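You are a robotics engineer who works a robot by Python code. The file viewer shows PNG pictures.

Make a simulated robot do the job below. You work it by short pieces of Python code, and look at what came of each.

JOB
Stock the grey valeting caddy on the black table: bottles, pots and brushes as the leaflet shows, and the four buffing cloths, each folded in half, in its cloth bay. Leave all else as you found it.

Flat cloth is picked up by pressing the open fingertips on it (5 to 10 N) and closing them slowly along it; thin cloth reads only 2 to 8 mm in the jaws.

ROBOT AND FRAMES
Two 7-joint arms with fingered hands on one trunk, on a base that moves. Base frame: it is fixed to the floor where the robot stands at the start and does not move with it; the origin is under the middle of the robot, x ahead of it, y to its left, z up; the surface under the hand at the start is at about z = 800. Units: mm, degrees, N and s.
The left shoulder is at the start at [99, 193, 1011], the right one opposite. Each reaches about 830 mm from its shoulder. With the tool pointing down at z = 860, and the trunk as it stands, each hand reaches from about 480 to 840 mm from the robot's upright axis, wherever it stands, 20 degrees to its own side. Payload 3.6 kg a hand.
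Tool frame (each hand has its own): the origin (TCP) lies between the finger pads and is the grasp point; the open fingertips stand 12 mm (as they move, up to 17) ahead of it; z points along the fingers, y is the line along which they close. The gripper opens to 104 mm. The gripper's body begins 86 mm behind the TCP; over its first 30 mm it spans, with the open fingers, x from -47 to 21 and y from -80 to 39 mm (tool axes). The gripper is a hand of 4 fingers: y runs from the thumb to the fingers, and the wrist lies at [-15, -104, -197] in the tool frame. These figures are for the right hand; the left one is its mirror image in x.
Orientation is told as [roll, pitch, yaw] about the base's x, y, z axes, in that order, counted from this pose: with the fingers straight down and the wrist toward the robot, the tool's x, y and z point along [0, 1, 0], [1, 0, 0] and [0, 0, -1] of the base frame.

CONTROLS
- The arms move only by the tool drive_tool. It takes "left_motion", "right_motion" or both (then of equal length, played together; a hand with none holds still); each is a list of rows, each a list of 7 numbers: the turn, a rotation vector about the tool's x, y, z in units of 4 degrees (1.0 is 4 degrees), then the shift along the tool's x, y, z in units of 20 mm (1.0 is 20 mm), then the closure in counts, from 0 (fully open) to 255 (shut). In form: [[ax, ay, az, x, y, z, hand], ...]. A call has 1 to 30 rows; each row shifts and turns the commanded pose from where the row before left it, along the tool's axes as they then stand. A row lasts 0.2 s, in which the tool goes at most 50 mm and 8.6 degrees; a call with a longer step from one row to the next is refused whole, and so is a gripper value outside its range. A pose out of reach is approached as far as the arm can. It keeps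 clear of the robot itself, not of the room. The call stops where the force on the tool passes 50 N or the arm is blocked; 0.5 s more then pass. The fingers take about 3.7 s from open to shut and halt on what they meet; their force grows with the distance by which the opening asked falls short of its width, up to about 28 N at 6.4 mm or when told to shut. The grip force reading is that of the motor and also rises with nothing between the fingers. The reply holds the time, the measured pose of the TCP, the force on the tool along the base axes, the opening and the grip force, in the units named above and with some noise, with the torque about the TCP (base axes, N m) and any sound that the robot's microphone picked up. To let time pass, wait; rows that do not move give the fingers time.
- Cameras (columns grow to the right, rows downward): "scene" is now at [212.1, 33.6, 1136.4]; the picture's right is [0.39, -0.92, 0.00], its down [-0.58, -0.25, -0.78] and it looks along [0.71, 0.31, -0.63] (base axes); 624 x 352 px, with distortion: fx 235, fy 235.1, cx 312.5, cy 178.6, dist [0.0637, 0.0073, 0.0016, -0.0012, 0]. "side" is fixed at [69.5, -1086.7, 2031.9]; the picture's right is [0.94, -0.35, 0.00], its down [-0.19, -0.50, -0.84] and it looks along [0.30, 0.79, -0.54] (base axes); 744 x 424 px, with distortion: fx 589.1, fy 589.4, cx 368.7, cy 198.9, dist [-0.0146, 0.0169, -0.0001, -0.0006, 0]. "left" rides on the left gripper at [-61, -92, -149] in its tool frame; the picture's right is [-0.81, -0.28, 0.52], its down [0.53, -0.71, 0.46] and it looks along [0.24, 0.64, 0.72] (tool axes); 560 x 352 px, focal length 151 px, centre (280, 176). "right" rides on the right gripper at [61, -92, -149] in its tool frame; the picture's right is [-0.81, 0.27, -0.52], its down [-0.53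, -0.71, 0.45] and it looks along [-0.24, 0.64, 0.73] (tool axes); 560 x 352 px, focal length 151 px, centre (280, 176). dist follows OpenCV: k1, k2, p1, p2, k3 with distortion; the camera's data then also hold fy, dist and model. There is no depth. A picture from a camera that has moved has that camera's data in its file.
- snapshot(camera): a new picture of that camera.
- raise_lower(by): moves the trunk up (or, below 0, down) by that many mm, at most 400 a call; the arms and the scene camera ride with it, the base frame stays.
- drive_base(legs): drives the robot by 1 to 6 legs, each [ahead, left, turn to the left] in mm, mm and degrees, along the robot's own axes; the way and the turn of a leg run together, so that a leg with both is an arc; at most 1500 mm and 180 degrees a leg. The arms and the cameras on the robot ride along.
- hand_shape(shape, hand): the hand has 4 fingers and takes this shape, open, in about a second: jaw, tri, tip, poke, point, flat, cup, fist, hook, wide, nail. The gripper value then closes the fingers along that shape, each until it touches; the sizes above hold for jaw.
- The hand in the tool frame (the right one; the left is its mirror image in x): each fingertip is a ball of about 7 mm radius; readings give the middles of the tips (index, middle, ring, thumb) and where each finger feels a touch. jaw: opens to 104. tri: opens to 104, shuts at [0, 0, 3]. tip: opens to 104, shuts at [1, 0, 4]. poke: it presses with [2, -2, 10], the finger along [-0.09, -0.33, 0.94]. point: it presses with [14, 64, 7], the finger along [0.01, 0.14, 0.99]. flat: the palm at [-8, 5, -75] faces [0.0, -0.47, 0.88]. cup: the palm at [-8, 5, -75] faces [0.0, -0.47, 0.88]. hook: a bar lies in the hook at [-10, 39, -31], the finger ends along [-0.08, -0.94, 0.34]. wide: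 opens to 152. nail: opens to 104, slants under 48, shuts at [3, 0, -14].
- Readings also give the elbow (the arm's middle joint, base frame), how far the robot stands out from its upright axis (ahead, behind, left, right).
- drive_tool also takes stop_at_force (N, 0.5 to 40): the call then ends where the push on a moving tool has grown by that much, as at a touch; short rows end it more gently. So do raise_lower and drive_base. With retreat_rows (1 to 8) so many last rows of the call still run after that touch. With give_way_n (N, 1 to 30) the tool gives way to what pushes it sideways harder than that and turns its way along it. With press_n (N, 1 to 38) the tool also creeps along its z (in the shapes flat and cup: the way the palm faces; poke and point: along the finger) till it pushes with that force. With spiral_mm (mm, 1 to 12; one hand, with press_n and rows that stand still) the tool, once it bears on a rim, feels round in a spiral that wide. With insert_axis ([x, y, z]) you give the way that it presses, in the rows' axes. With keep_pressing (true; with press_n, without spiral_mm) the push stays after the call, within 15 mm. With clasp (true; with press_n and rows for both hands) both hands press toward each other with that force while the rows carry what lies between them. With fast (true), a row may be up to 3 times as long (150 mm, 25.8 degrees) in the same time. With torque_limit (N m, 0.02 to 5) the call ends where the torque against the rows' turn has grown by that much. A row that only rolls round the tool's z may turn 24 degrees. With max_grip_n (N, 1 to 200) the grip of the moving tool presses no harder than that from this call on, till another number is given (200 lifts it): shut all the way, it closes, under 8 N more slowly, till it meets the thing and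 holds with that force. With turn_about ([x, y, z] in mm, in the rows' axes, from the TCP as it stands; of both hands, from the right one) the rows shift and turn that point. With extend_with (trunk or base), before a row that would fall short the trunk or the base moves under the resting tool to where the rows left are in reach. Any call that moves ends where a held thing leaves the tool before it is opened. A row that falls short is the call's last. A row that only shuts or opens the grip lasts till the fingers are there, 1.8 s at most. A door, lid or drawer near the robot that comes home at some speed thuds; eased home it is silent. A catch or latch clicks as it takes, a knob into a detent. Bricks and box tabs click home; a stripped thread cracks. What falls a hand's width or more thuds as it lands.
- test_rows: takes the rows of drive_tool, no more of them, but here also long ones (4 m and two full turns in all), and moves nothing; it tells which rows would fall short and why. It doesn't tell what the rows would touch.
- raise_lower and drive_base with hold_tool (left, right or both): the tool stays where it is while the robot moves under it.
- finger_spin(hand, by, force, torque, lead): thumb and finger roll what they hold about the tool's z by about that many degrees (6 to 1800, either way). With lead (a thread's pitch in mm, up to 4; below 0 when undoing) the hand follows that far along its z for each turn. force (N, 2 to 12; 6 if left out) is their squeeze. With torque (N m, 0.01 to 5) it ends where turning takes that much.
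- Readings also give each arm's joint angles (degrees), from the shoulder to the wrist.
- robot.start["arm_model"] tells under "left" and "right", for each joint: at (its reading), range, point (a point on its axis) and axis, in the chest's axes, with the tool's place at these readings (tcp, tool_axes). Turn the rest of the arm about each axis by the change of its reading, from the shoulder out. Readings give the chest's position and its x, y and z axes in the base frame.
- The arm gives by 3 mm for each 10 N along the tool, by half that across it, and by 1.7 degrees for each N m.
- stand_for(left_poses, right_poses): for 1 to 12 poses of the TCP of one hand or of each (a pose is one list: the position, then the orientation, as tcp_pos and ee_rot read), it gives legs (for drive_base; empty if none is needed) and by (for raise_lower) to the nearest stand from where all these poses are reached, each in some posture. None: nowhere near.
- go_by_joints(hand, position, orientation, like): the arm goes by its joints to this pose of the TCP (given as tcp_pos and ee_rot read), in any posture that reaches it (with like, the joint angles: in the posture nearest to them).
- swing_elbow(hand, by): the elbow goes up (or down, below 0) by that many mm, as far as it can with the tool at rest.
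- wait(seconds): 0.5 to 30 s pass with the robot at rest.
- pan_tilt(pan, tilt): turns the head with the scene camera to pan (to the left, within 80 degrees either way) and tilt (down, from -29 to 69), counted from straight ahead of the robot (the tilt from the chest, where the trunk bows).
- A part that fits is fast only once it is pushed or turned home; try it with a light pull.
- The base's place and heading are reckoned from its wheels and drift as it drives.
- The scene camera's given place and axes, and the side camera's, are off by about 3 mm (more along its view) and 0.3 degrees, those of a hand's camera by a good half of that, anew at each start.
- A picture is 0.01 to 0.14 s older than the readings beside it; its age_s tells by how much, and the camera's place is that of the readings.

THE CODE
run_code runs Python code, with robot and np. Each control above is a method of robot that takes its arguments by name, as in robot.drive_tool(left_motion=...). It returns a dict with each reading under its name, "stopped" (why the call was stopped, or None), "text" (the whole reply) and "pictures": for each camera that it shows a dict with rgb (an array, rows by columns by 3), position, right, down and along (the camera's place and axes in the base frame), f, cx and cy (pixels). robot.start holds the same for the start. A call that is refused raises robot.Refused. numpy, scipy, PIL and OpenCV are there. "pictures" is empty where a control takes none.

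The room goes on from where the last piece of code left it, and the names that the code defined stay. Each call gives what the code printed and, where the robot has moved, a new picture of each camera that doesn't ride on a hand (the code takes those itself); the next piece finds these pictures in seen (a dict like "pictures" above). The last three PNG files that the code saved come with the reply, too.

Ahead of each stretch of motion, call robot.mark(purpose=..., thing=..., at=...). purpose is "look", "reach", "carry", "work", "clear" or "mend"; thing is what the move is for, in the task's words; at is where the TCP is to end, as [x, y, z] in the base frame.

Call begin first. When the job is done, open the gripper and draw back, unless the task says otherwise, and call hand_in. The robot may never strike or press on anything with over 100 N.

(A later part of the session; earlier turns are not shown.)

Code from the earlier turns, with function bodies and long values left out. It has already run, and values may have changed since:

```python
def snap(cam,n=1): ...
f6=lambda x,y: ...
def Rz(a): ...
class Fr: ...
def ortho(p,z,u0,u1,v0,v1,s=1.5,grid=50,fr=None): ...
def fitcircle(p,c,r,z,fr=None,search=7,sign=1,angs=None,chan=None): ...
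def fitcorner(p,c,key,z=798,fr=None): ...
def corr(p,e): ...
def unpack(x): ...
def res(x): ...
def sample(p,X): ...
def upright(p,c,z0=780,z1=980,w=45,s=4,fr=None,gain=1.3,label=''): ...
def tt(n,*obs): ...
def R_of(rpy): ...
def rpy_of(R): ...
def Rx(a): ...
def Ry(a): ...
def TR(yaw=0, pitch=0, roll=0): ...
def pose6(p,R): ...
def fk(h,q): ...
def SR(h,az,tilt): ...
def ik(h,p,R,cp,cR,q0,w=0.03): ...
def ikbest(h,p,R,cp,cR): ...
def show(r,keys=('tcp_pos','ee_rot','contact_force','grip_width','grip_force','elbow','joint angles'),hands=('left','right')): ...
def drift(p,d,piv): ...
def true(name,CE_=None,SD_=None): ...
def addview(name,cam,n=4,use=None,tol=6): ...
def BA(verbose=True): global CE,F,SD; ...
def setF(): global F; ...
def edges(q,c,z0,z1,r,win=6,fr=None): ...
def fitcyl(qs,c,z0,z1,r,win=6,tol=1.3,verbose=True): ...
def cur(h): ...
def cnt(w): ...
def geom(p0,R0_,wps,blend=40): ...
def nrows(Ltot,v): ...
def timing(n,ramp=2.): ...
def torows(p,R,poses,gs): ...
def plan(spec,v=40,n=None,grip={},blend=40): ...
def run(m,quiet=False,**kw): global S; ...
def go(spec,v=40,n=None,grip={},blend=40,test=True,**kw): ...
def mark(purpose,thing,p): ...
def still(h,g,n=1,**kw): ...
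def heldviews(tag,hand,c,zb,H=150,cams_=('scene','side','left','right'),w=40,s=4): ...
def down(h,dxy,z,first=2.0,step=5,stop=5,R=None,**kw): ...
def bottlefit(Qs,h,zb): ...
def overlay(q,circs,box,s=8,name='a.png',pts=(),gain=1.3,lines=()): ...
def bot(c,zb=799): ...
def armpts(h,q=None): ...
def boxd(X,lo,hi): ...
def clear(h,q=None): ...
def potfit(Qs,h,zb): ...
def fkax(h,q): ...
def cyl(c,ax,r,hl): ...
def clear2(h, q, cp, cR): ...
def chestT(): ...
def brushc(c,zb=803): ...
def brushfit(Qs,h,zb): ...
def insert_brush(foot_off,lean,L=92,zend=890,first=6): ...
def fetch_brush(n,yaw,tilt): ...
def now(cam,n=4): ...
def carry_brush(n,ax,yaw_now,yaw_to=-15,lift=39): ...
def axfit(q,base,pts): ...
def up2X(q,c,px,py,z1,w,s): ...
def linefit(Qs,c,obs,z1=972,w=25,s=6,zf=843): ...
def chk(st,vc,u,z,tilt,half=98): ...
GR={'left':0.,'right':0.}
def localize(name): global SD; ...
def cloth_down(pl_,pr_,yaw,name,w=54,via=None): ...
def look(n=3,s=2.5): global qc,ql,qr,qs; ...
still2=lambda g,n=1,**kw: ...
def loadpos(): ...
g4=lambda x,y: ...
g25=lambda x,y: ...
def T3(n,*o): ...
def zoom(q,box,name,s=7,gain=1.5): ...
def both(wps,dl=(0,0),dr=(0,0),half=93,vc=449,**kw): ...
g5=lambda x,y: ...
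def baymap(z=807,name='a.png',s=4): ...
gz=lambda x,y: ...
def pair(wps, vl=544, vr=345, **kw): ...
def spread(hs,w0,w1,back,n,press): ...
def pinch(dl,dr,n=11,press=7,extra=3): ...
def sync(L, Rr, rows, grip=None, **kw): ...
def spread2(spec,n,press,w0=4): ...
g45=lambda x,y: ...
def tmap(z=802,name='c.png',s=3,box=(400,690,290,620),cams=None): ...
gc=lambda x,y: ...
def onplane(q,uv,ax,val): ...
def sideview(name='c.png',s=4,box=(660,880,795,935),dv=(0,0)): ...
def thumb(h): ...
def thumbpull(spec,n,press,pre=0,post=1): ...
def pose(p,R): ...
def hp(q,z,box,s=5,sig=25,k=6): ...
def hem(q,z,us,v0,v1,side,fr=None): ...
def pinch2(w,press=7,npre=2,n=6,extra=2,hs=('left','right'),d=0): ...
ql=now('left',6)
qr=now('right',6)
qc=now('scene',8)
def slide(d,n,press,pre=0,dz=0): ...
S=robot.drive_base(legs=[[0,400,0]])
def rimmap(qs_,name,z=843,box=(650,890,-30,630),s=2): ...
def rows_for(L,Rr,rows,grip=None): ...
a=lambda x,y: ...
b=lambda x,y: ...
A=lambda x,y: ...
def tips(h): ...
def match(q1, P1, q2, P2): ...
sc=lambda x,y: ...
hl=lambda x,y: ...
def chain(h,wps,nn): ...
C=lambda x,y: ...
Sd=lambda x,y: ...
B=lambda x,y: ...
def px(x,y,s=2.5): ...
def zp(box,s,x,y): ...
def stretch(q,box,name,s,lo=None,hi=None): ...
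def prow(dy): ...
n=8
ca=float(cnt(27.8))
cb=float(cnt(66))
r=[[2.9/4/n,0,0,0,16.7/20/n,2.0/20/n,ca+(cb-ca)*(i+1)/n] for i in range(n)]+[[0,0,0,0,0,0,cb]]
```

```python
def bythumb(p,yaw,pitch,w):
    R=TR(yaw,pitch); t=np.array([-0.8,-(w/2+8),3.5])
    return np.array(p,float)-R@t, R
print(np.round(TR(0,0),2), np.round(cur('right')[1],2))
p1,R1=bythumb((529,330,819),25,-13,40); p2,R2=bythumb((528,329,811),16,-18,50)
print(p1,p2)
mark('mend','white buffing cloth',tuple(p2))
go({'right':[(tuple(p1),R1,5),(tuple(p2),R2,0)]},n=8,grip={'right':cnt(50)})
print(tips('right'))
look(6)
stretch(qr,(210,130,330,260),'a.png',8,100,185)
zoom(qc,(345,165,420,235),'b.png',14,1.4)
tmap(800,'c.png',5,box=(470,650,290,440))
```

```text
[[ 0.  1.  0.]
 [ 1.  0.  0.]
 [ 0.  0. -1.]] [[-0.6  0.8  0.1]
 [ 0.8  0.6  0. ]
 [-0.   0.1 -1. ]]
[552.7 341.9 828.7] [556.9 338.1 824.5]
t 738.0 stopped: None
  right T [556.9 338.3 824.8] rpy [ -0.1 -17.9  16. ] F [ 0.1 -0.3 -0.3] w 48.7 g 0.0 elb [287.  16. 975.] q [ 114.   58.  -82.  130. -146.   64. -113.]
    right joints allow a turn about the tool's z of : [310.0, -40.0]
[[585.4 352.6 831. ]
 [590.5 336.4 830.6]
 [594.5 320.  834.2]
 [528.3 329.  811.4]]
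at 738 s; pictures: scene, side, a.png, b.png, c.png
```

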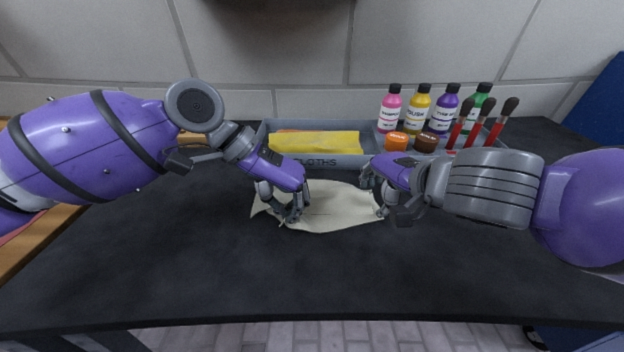

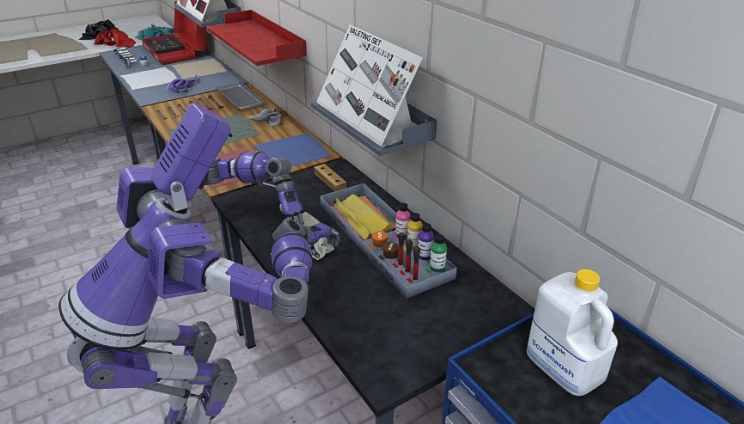

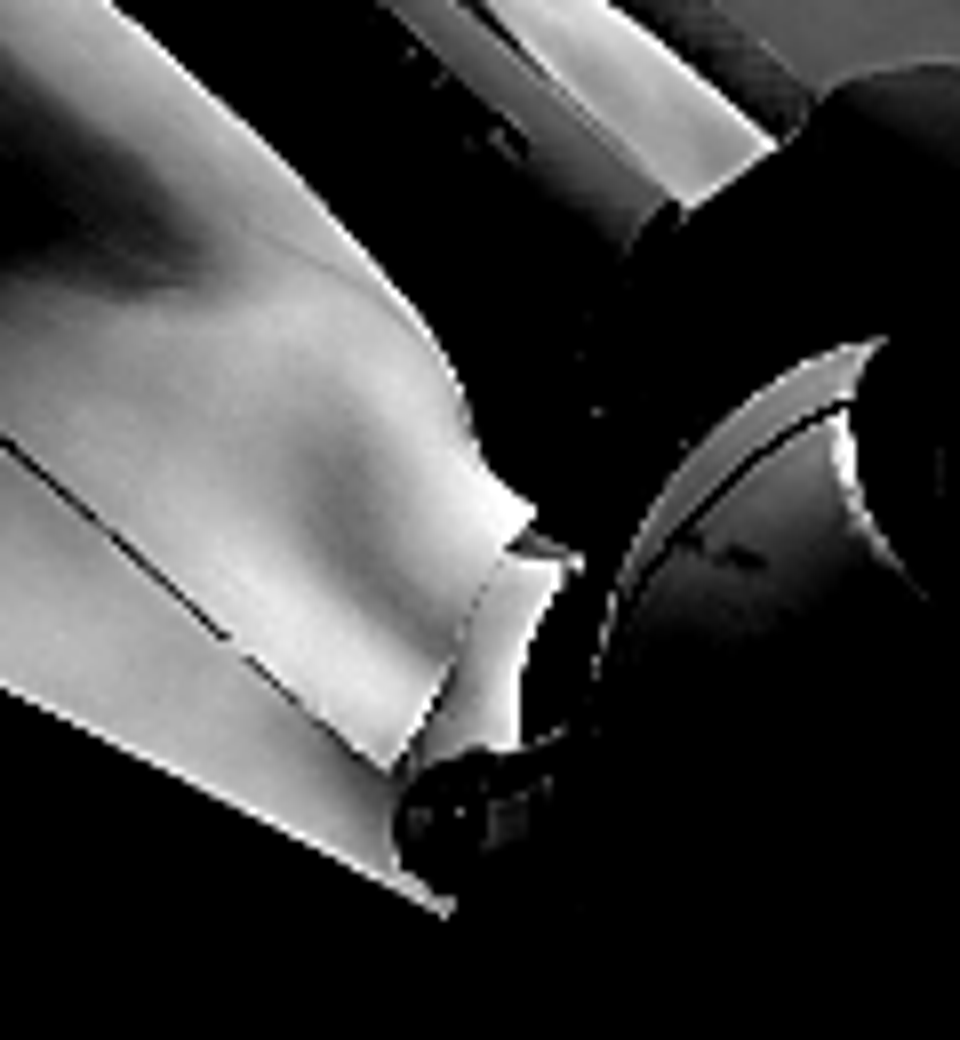

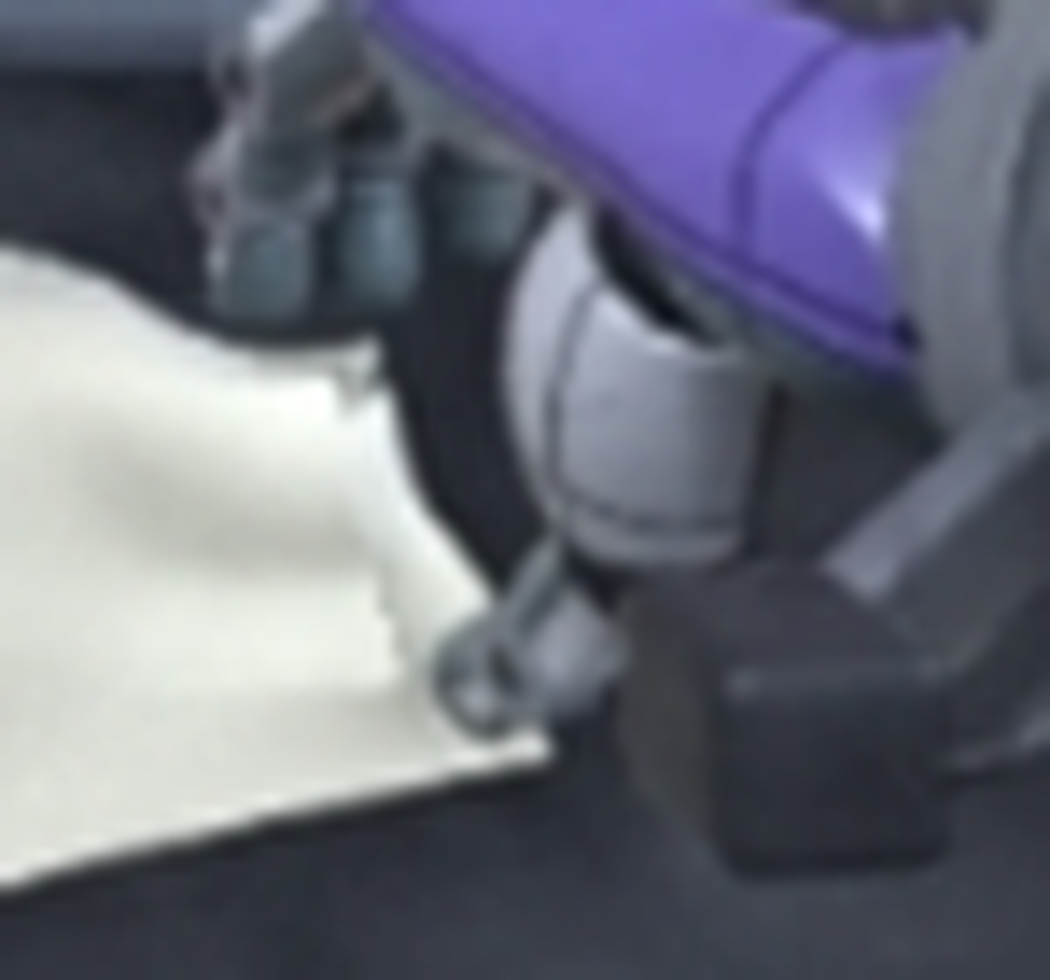

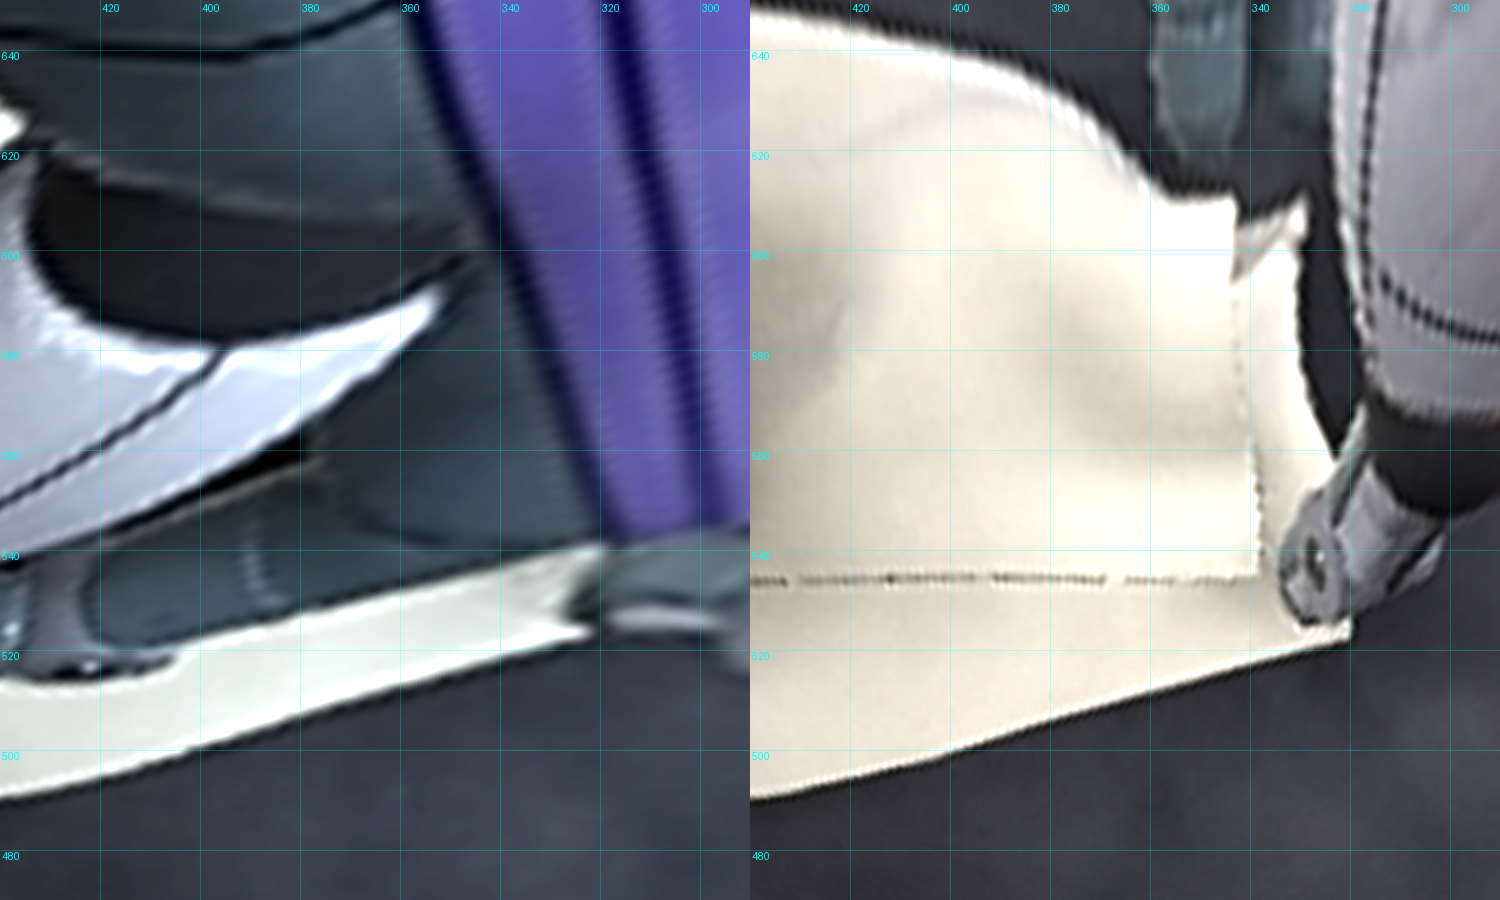

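```python
pa,Ra=bythumb((524,326,828),26,-18,38); pb,Rb=bythumb((526,327,828),38,-10,20); pc,Rc_=bythumb((528,329,811),40,-4.1,20)
print(pa,pb,pc)
mark('mend','white buffing cloth',tuple(pc))
go({'right':[(tuple(pa),Ra,5),(tuple(pb),Rb,0)]},n=7,grip={'right':cnt(20)})
go({'right':[(tuple(pc),Rc_,0)]},n=4)
t0=np.array(S['right_wrist_torque']); f0=np.array(S['right_contact_force'])
c0=float(GR['right']); print(c0,cnt(20))
run({'right_motion':[[0,0,0,0,0,0,c0]]*5},press_n=5)
def share():
    T=np.array(S['right_wrist_torque'])-t0; Fo=np.array(S['right_mean force'] if 'right_mean force' in S else S['right_contact_force'])-f0
    Rb_=R_of(S['right_ee_rot']); Tt=Rb_.T@T; Ft=Rb_.T@Fo
    return np.round(Ft,2),np.round(Tt,3),'y of load',round(float((Tt[0]+0.011*Ft[1])/Ft[2]*1000),1),'x',round(float(-(Tt[1]-0.011*Ft[0])/Ft[2]*1000),1)
print(share(),S['right_fingertips']); print(tips('right'))
look(6)
zoom(qr,(235,160,315,245),'a.png',12,1.35)
zoom(qc,(345,175,410,235),'b.png',16,1.4)
```

```text
[545.8 337.5 839.7] [539.  338.2 834.6] [541.  341.  815.8]
t 739.9 stopped: None
  right T [538.9 338.2 834.6] rpy [  0.1 -10.1  38. ] F [-0.3  0.3 -0.4] w 18.6 g 0.1 elb [ 274.    5. 1004.] q [ 123.   62.  -86.  123. -114.   49. -149.]
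    right joints allow a turn about the tool's z of : [340.0, -10.0]
t 741.1 stopped: None
  right T [540.7 340.7 815. ] rpy [ 0.  -4.  40.3] F [ 0.2 -0.1  0.8] w 18.6 g 0.1 elb [ 292.   17. 1004.] q [ 123.   58.  -87.  118. -109.   52. -154.]
    right joints allow a turn about the tool's z of : [340.0, -10.0]
205.96153846153845 205.96153846153845
t 742.3 stopped: None
  right T [541.2 341.1 813.6] rpy [-0.1 -4.2 40.4] F [-0.9 -0.7  5.2] w 20.3 g 0.1 elb [ 292.   17. 1003.] q [ 123.   58.  -87.  118. -109.   52. -154.]
    left_mean force : [-1.01, -0.27, 0.65]
    right_mean force : [-0.6, -0.54, 3.58]
    right joints allow a turn about the tool's z of : [340.0, -10.0]
(array([ 0.3, -0.6, -2.8]), array([ 0.1,  0.1, -0.1]), 'y of load', -19.9, 'x', 23.1) [[6.1, 16.1, 3.7], [-11.0, 17.4, 4.2], [-28.1, 17.7, -0.4], [0.4, -18.1, 3.5]]
[[549.7 356.3 811.1]
 [561.7 344.2 810.7]
 [572.8 331.1 815.3]
 [527.3 329.9 808.8]]
at 742 s; pictures: scene, side, a.png, b.png
```

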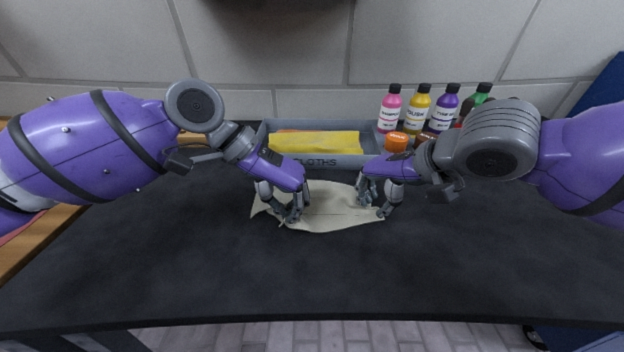

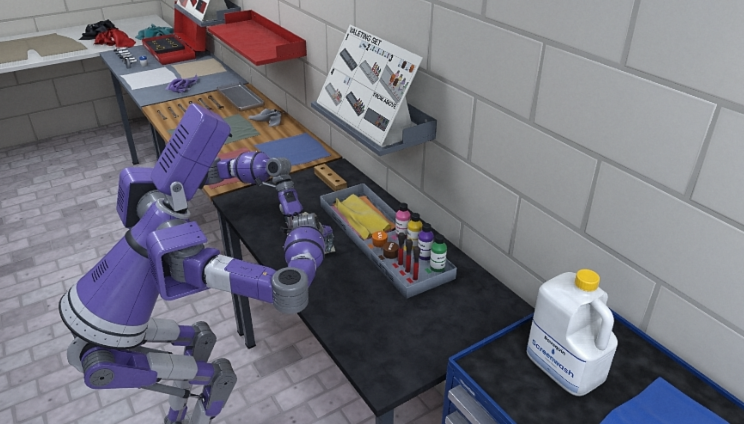

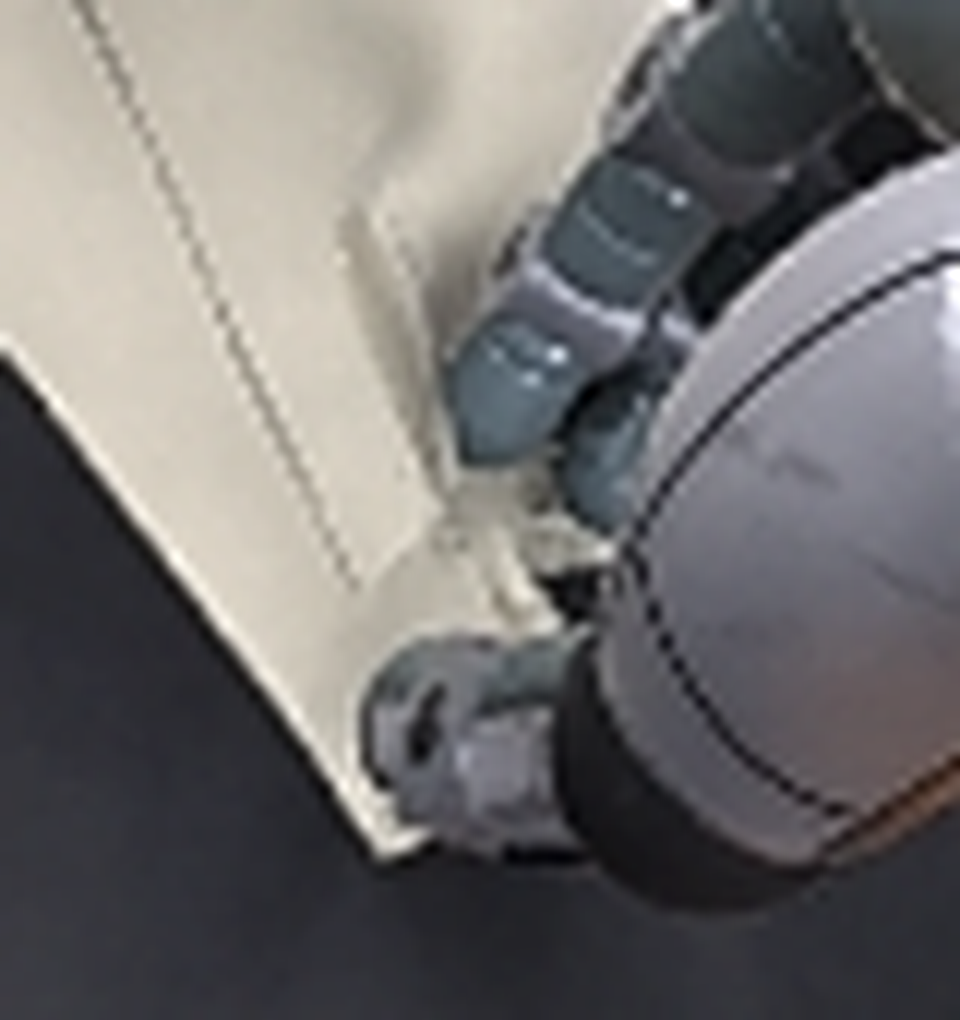

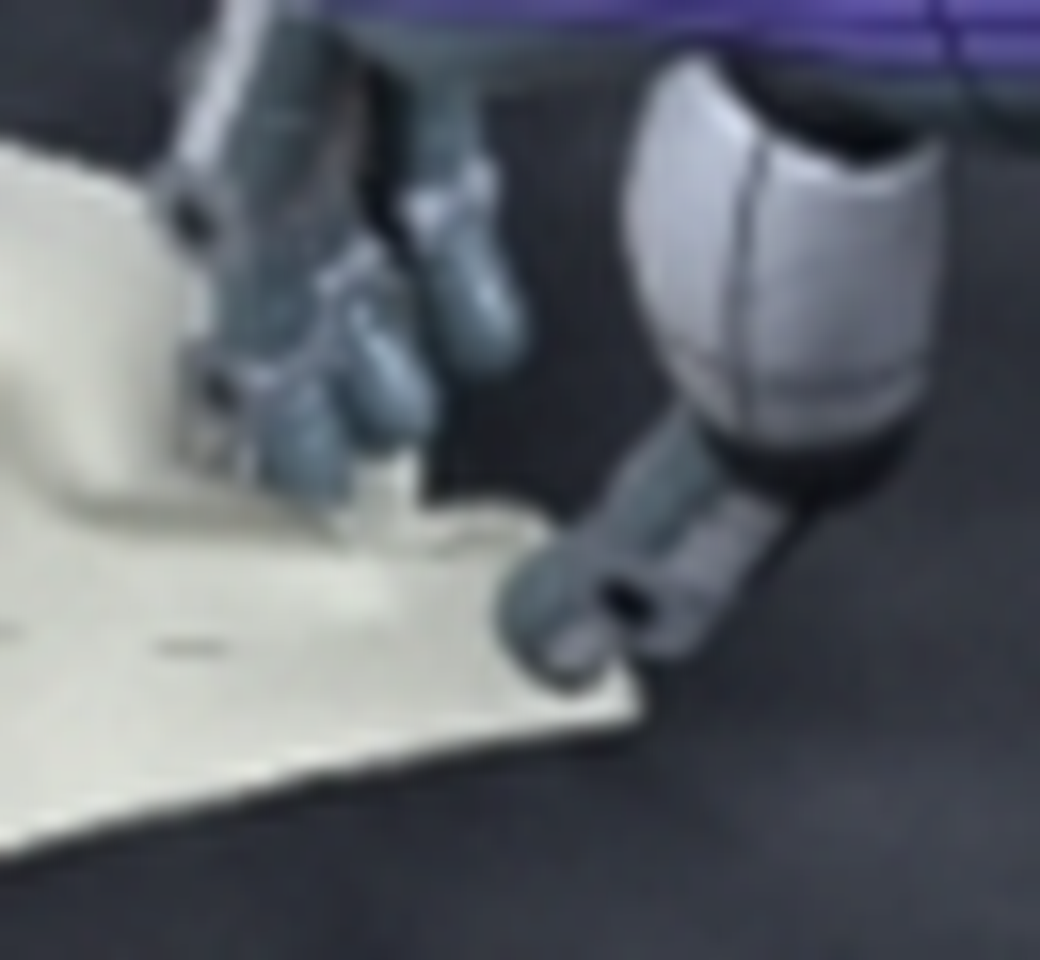

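```python
def relrows(poses,gs):
    from scipy.spatial.transform import Rotation as RR_
    rows=[]
    for (p0,R0),(p1,R1),g in zip(poses[:-1],poses[1:],gs):
        a=np.degrees(RR_.from_matrix(R0.T@R1).as_rotvec())/4; d=R0.T@(np.array(p1)-np.array(p0))/20
        rows.append([float(x) for x in (*a,*d,g)])
    return rows
def bythumb(p,yaw,pitch,w):
    R=TR(yaw,pitch); t=np.array([0,-(w/2+8),3.5-1.5*max(0,(w-40)/64)])
    return np.array(p,float)-R@t, R
th=(527.3,329.9,808.8)
ws=np.linspace(20,80,16)
poses=[bythumb(th,40,-4.2,20)]+[bythumb(th,40,-np.degrees(1.8/(w+14.5)),w) for w in ws]
rows=relrows(poses,[cnt(w) for w in ws])+[[0,0,0,0,0,0,float(cnt(80))]]
tr=robot.test_rows(right_motion=rows); print(tr['text'][:300])
mark('mend','white buffing cloth',tuple(poses[-1][0]))
run({'right_motion':rows})
print(share(),S['right_fingertips']); print(tips('right'))
look(6)
zoom(qr,(215,140,325,255),'a.png',9,1.35)
zoom(qc,(335,165,410,235),'b.png',14,1.4)
tmap(800,'c.png',5,box=(470,650,290,440))
```

```text
every row is in reach
right fingertips at the last pose, as now bent (base frame): [[485.0, 481.0, 806.0], [499.0, 472.0, 806.0], [512.0, 461.0, 810.0], [468.0, 451.0, 806.0]]
t 746.2 stopped: None
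  right T [564.4 360.2 811.2] rpy [-0.1 -1.  40.3] F [-1.5 -1.1  4.4] w 79.2 g 8.5 elb [ 323.   44. 1004.] q [ 124.   50.  -87.  110. -107.   55. -156.]
    right joints allow a turn about the tool's z of : [350.0, -10.0]
(array([ 0.4, -1.9, -3.6]), array([0.2, 0. , 0. ]), 'y of load', -40.2, 'x', 8.1) [[5.3, 45.5, 3.8], [-10.7, 46.1, 4.3], [-27.5, 43.7, 1.4], [1.0, -52.0, 2.3]]
[[595.7 393.7 808.2]
 [606.5 381.9 807.7]
 [615.5 367.5 810.6]
 [524.1 327.4 808. ]]
at 747 s; pictures: scene, side, a.png, b.png, c.png
```

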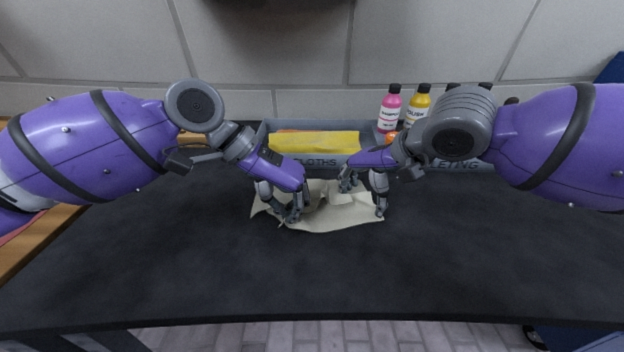

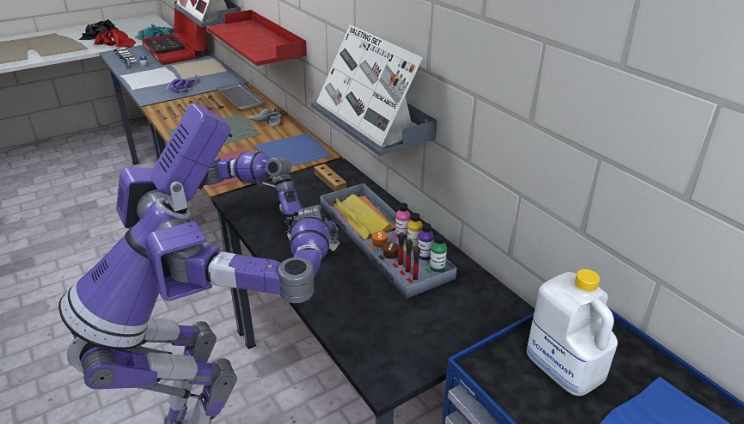

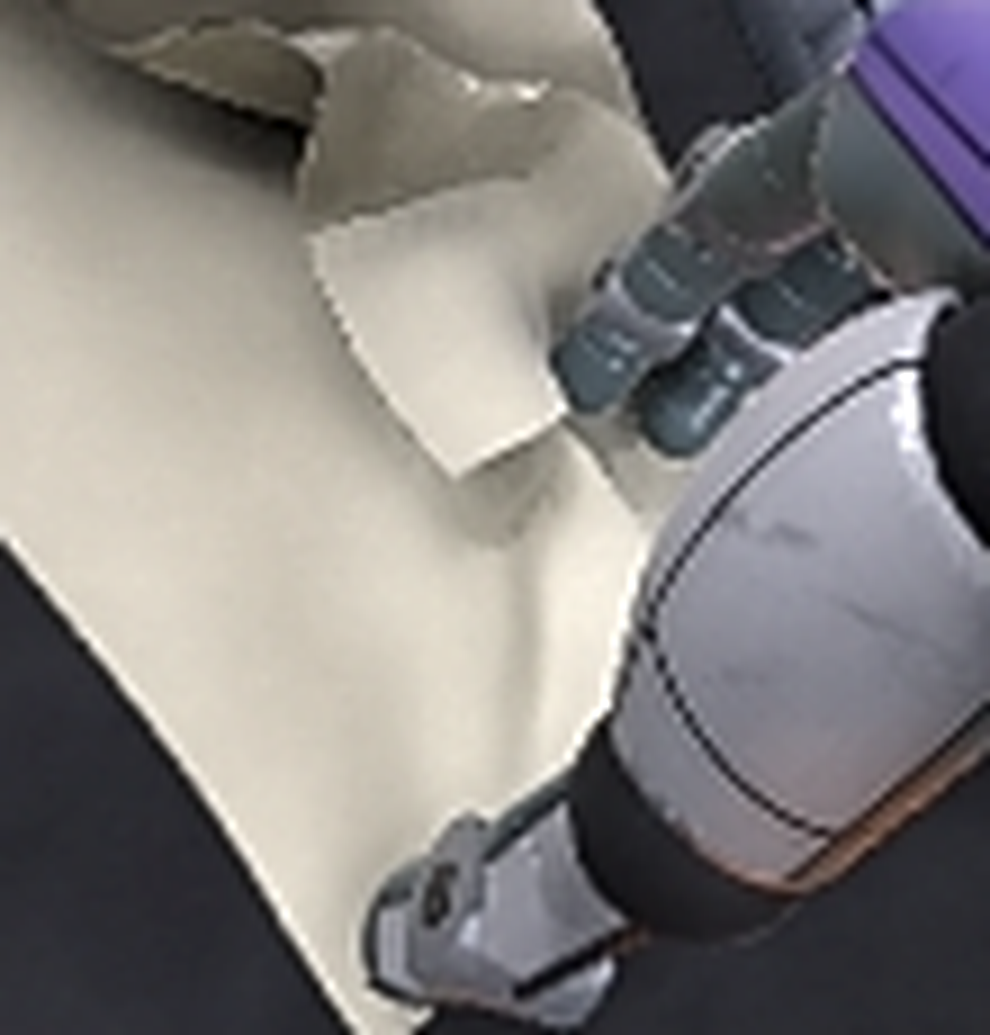

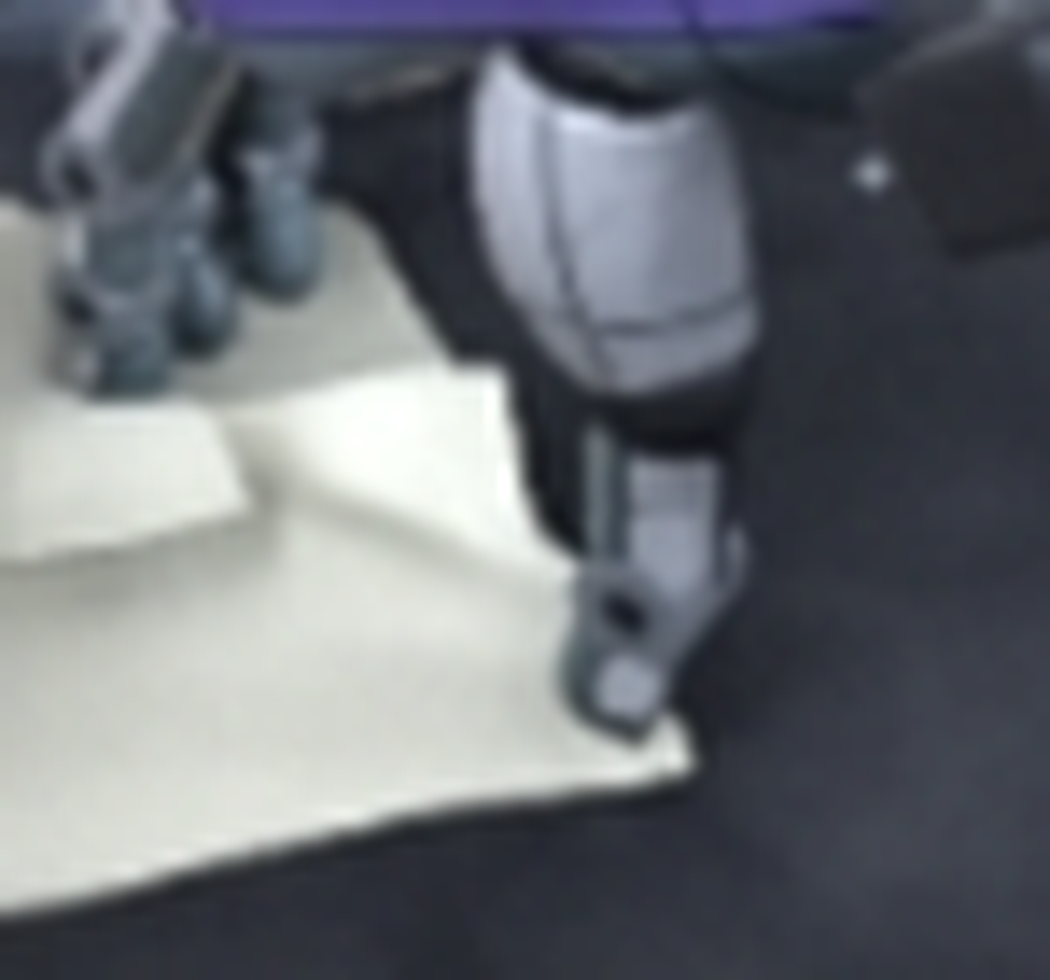

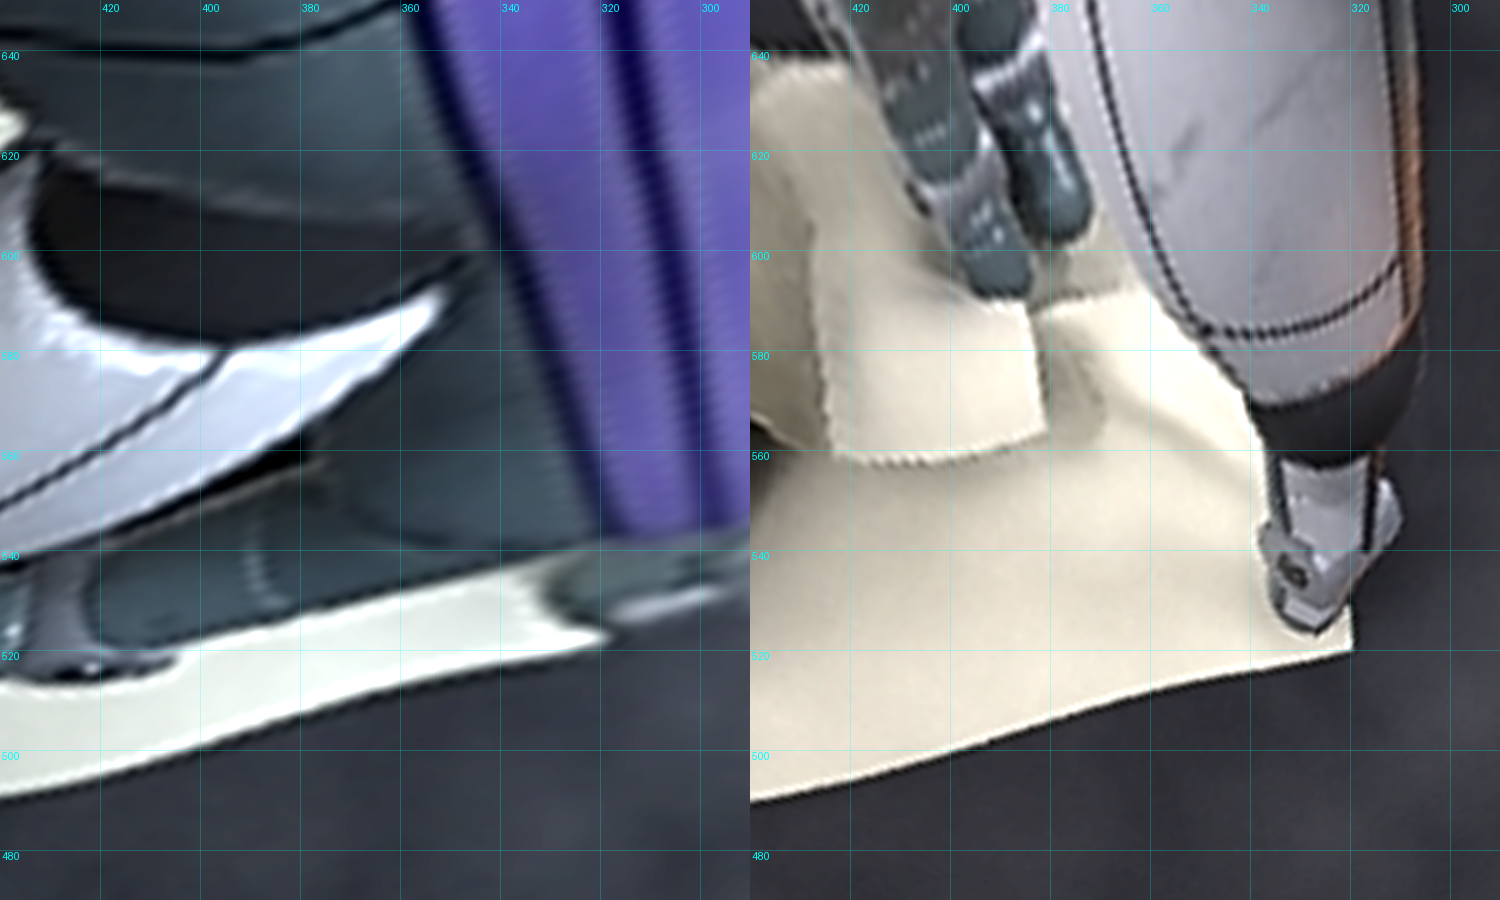

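```python
th=(524.1,327.4,808.0)
seq=[(40,-1.0,80)]+[(40,-6,80),(40,-12,80),(39,-15,73),(37,-17,65),(35,-18,57),(33,-18,50),(32,-16,43),(32,-12,43)]
poses=[bythumb(th,y,p,w) for y,p,w in seq]
# the thumb stands 4 mm farther out than the model at this width
poses[0]=cur('right')
rows=relrows(poses,[cnt(w) for y,p,w in seq[1:]])+[[0,0,0,0,0,0,float(cnt(43))]]
print(np.round(rows,2))
mark('reach','white buffing cloth',tuple(poses[-1][0]))
run({'right_motion':rows})
print(share(),S['right_fingertips']); print(tips('right'))
look(6)
zoom(qr,(215,140,325,255),'a.png',9,1.35)
zoom(qc,(335,165,410,235),'b.png',14,1.4)
tmap(800,'c.png',5,box=(470,650,290,440))
```

```text
[[ -1.2   0.    0.1   0.   -0.2  -0.2  58.9]
 [ -1.5  -0.    0.   -0.   -0.   -0.2  58.9]
 [ -0.8  -0.1   0.2  -0.   -0.2  -0.1  76. ]
 [ -0.5  -0.1   0.5  -0.1  -0.2  -0.1  95.6]
 [ -0.2  -0.1   0.5  -0.1  -0.2  -0.  115.2]
 [  0.   -0.1   0.5  -0.1  -0.2  -0.  132.4]
 [  0.5  -0.1   0.2  -0.   -0.2   0.  149.6]
 [  1.    0.   -0.    0.    0.    0.1 149.6]
 [  0.    0.    0.    0.    0.    0.  149.6]]
t 748.9 stopped: None
  right T [547.7 342.8 816.1] rpy [  0.1 -12.3  32.1] F [-0.1 -0.2  0.6] w 35.1 g 0.1 elb [278.   9. 985.] q [ 116.   60.  -83.  124. -126.   50. -138.]
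    right joints allow a turn about the tool's z of : [330.0, -20.0]
(array([ 0.1, -0.3,  0.1]), array([ 0., -0., -0.]), 'y of load', 130.0, 'x', 34.8) [[6.6, 21.6, 2.7], [-10.6, 25.7, 3.1], [-27.9, 23.4, 0.9], [0.6, -17.9, 1.5]]
[[562.6 359.9 818.1]
 [575.2 347.5 818.5]
 [582.1 331.4 820.2]
 [532.9 334.2 810.8]]
at 749 s; pictures: scene, side, a.png, b.png, c.png
```

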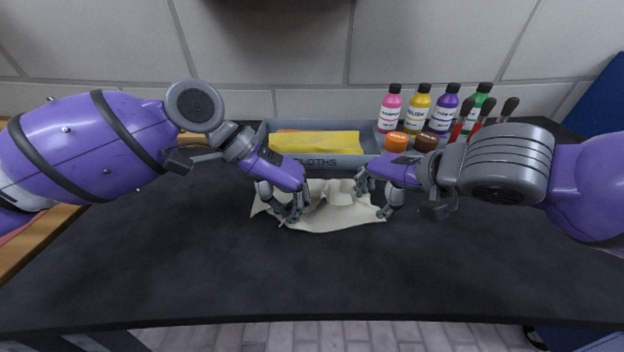

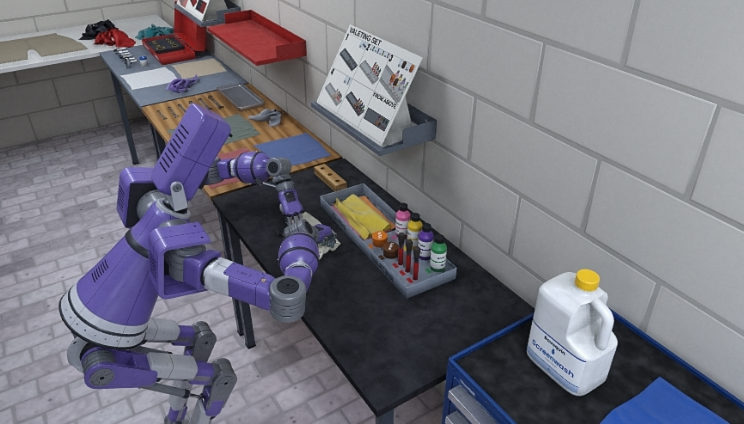

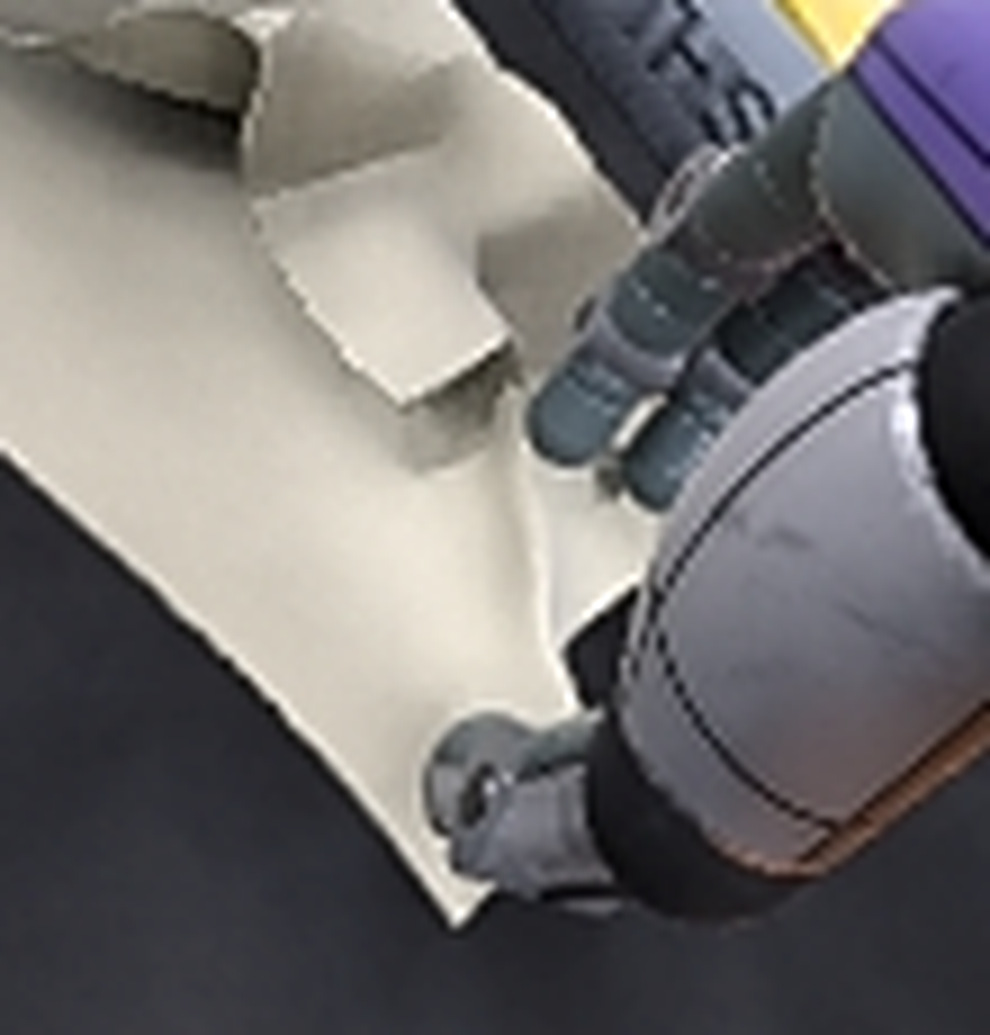

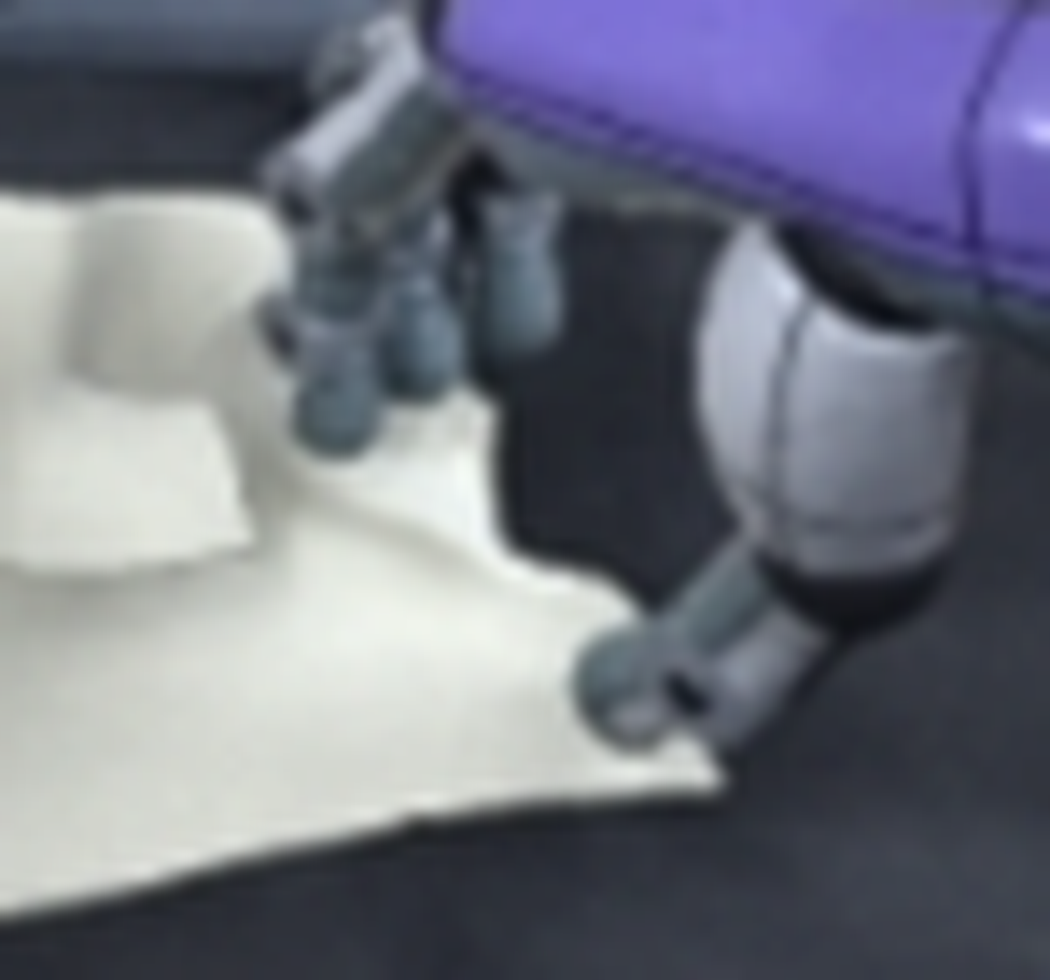

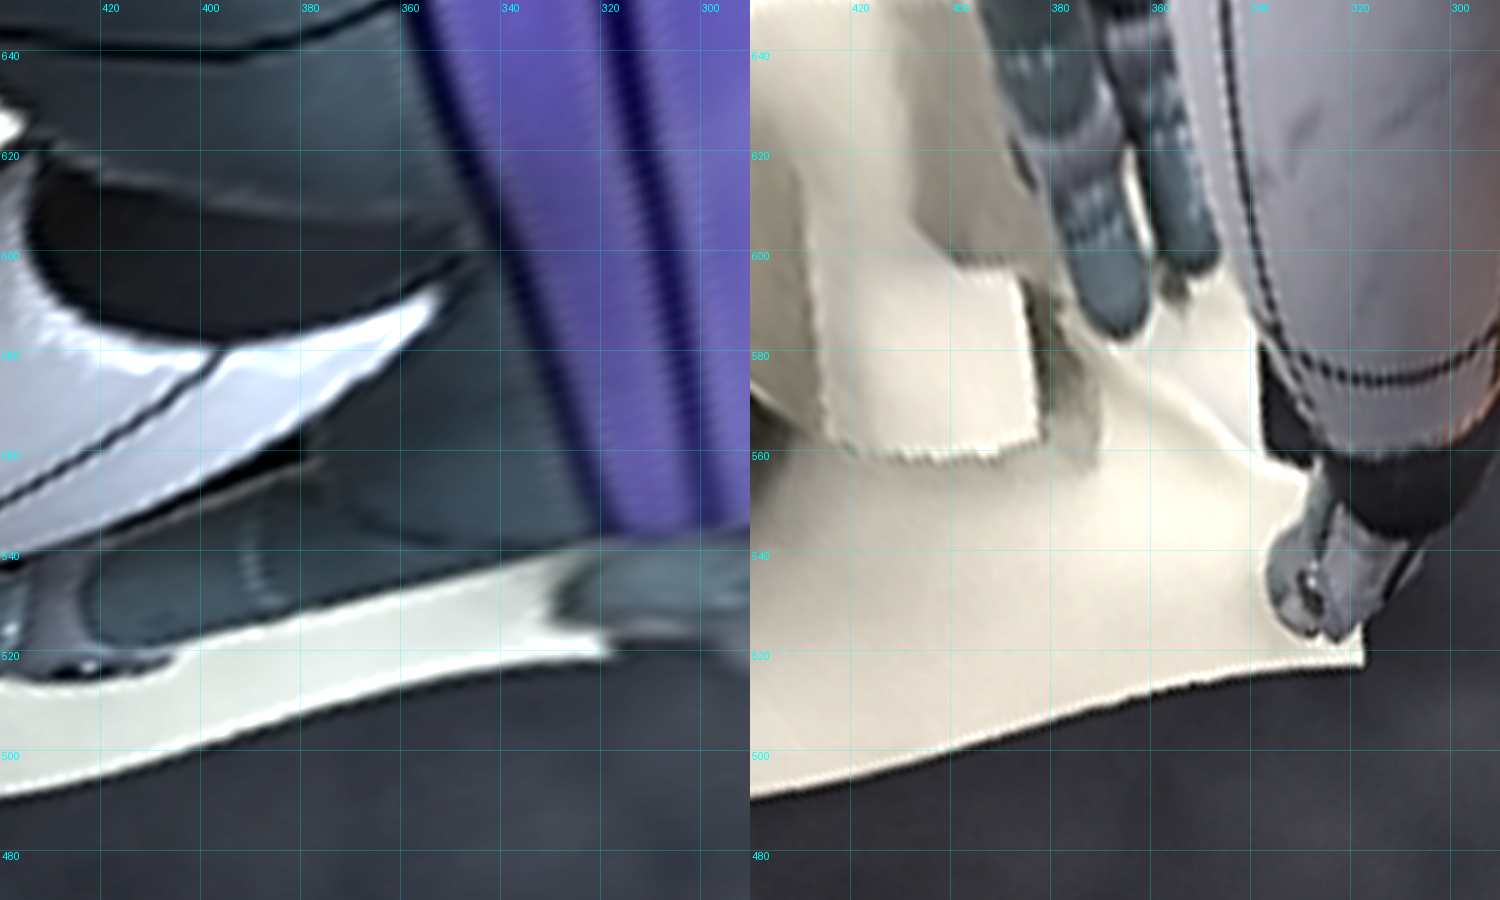

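```python
p1,R1=bythumb((524,324,811.5),30,-14,44)
mark('reach','white buffing cloth',tuple(p1))
go({'right':[(tuple(p1),R1,0)]},n=4,grip={'right':cnt(44)})
print(tips('right'))
t0=np.array(S['right_wrist_torque']); f0=np.array(S['right_contact_force'])
c0=float(cnt(44))
p,R=cur('right'); d=R.T@np.array([-26,-3,0.])/20/6
rows=[[0,0,0,0,0,0,c0]]*4+[[0,0,0,*map(float,d),c0]]*6
run({'right_motion':rows},press_n=4)
print(share(),S['right_fingertips']); print(tips('right'))
look(6)
zoom(qr,(215,140,325,255),'a.png',9,1.35)
zoom(qc,(335,175,410,245),'b.png',14,1.4)
tmap(800,'c.png',5,box=(470,650,290,440))
```

```text
t 750.8 stopped: None
  right T [548.8 337.8 821.6] rpy [ -0.1 -13.6  29.8] F [-0.1 -0.1 -0.4] w 42.6 g 0.0 elb [275.   7. 985.] q [ 116.   61.  -82.  126. -129.   51. -134.]
    right joints allow a turn about the tool's z of : [330.0, -20.0]
[[569.2 356.3 824.3]
 [578.9 342.3 825.5]
 [586.9 326.7 827.4]
 [523.5 324.  811.4]]
t 753.3 stopped: None
  right T [526.3 336.4 818.1] rpy [ -0.2 -13.9  30. ] F [5.2 1.7 7.4] w 42.6 g 0.1 elb [261.  -2. 983.] q [ 114.   64.  -82.  130. -132.   52. -132.]
    right joints allow a turn about the tool's z of : [330.0, -20.0]
(array([-1.1,  7.2, -6.2]), array([ 0.2, -0.1, -0. ]), 'y of load', -40.4, 'x', -9.6) [[5.9, 28.5, 3.5], [-11.5, 28.7, 3.5], [-27.3, 29.7, 1.1], [-0.2, -25.9, 3.1]]
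[[548.1 355.8 821.5]
 [557.  340.8 821.6]
 [565.2 327.3 824.3]
 [505.3 324.1 808.9]]
at 753 s; pictures: scene, side, a.png, b.png, c.png
```

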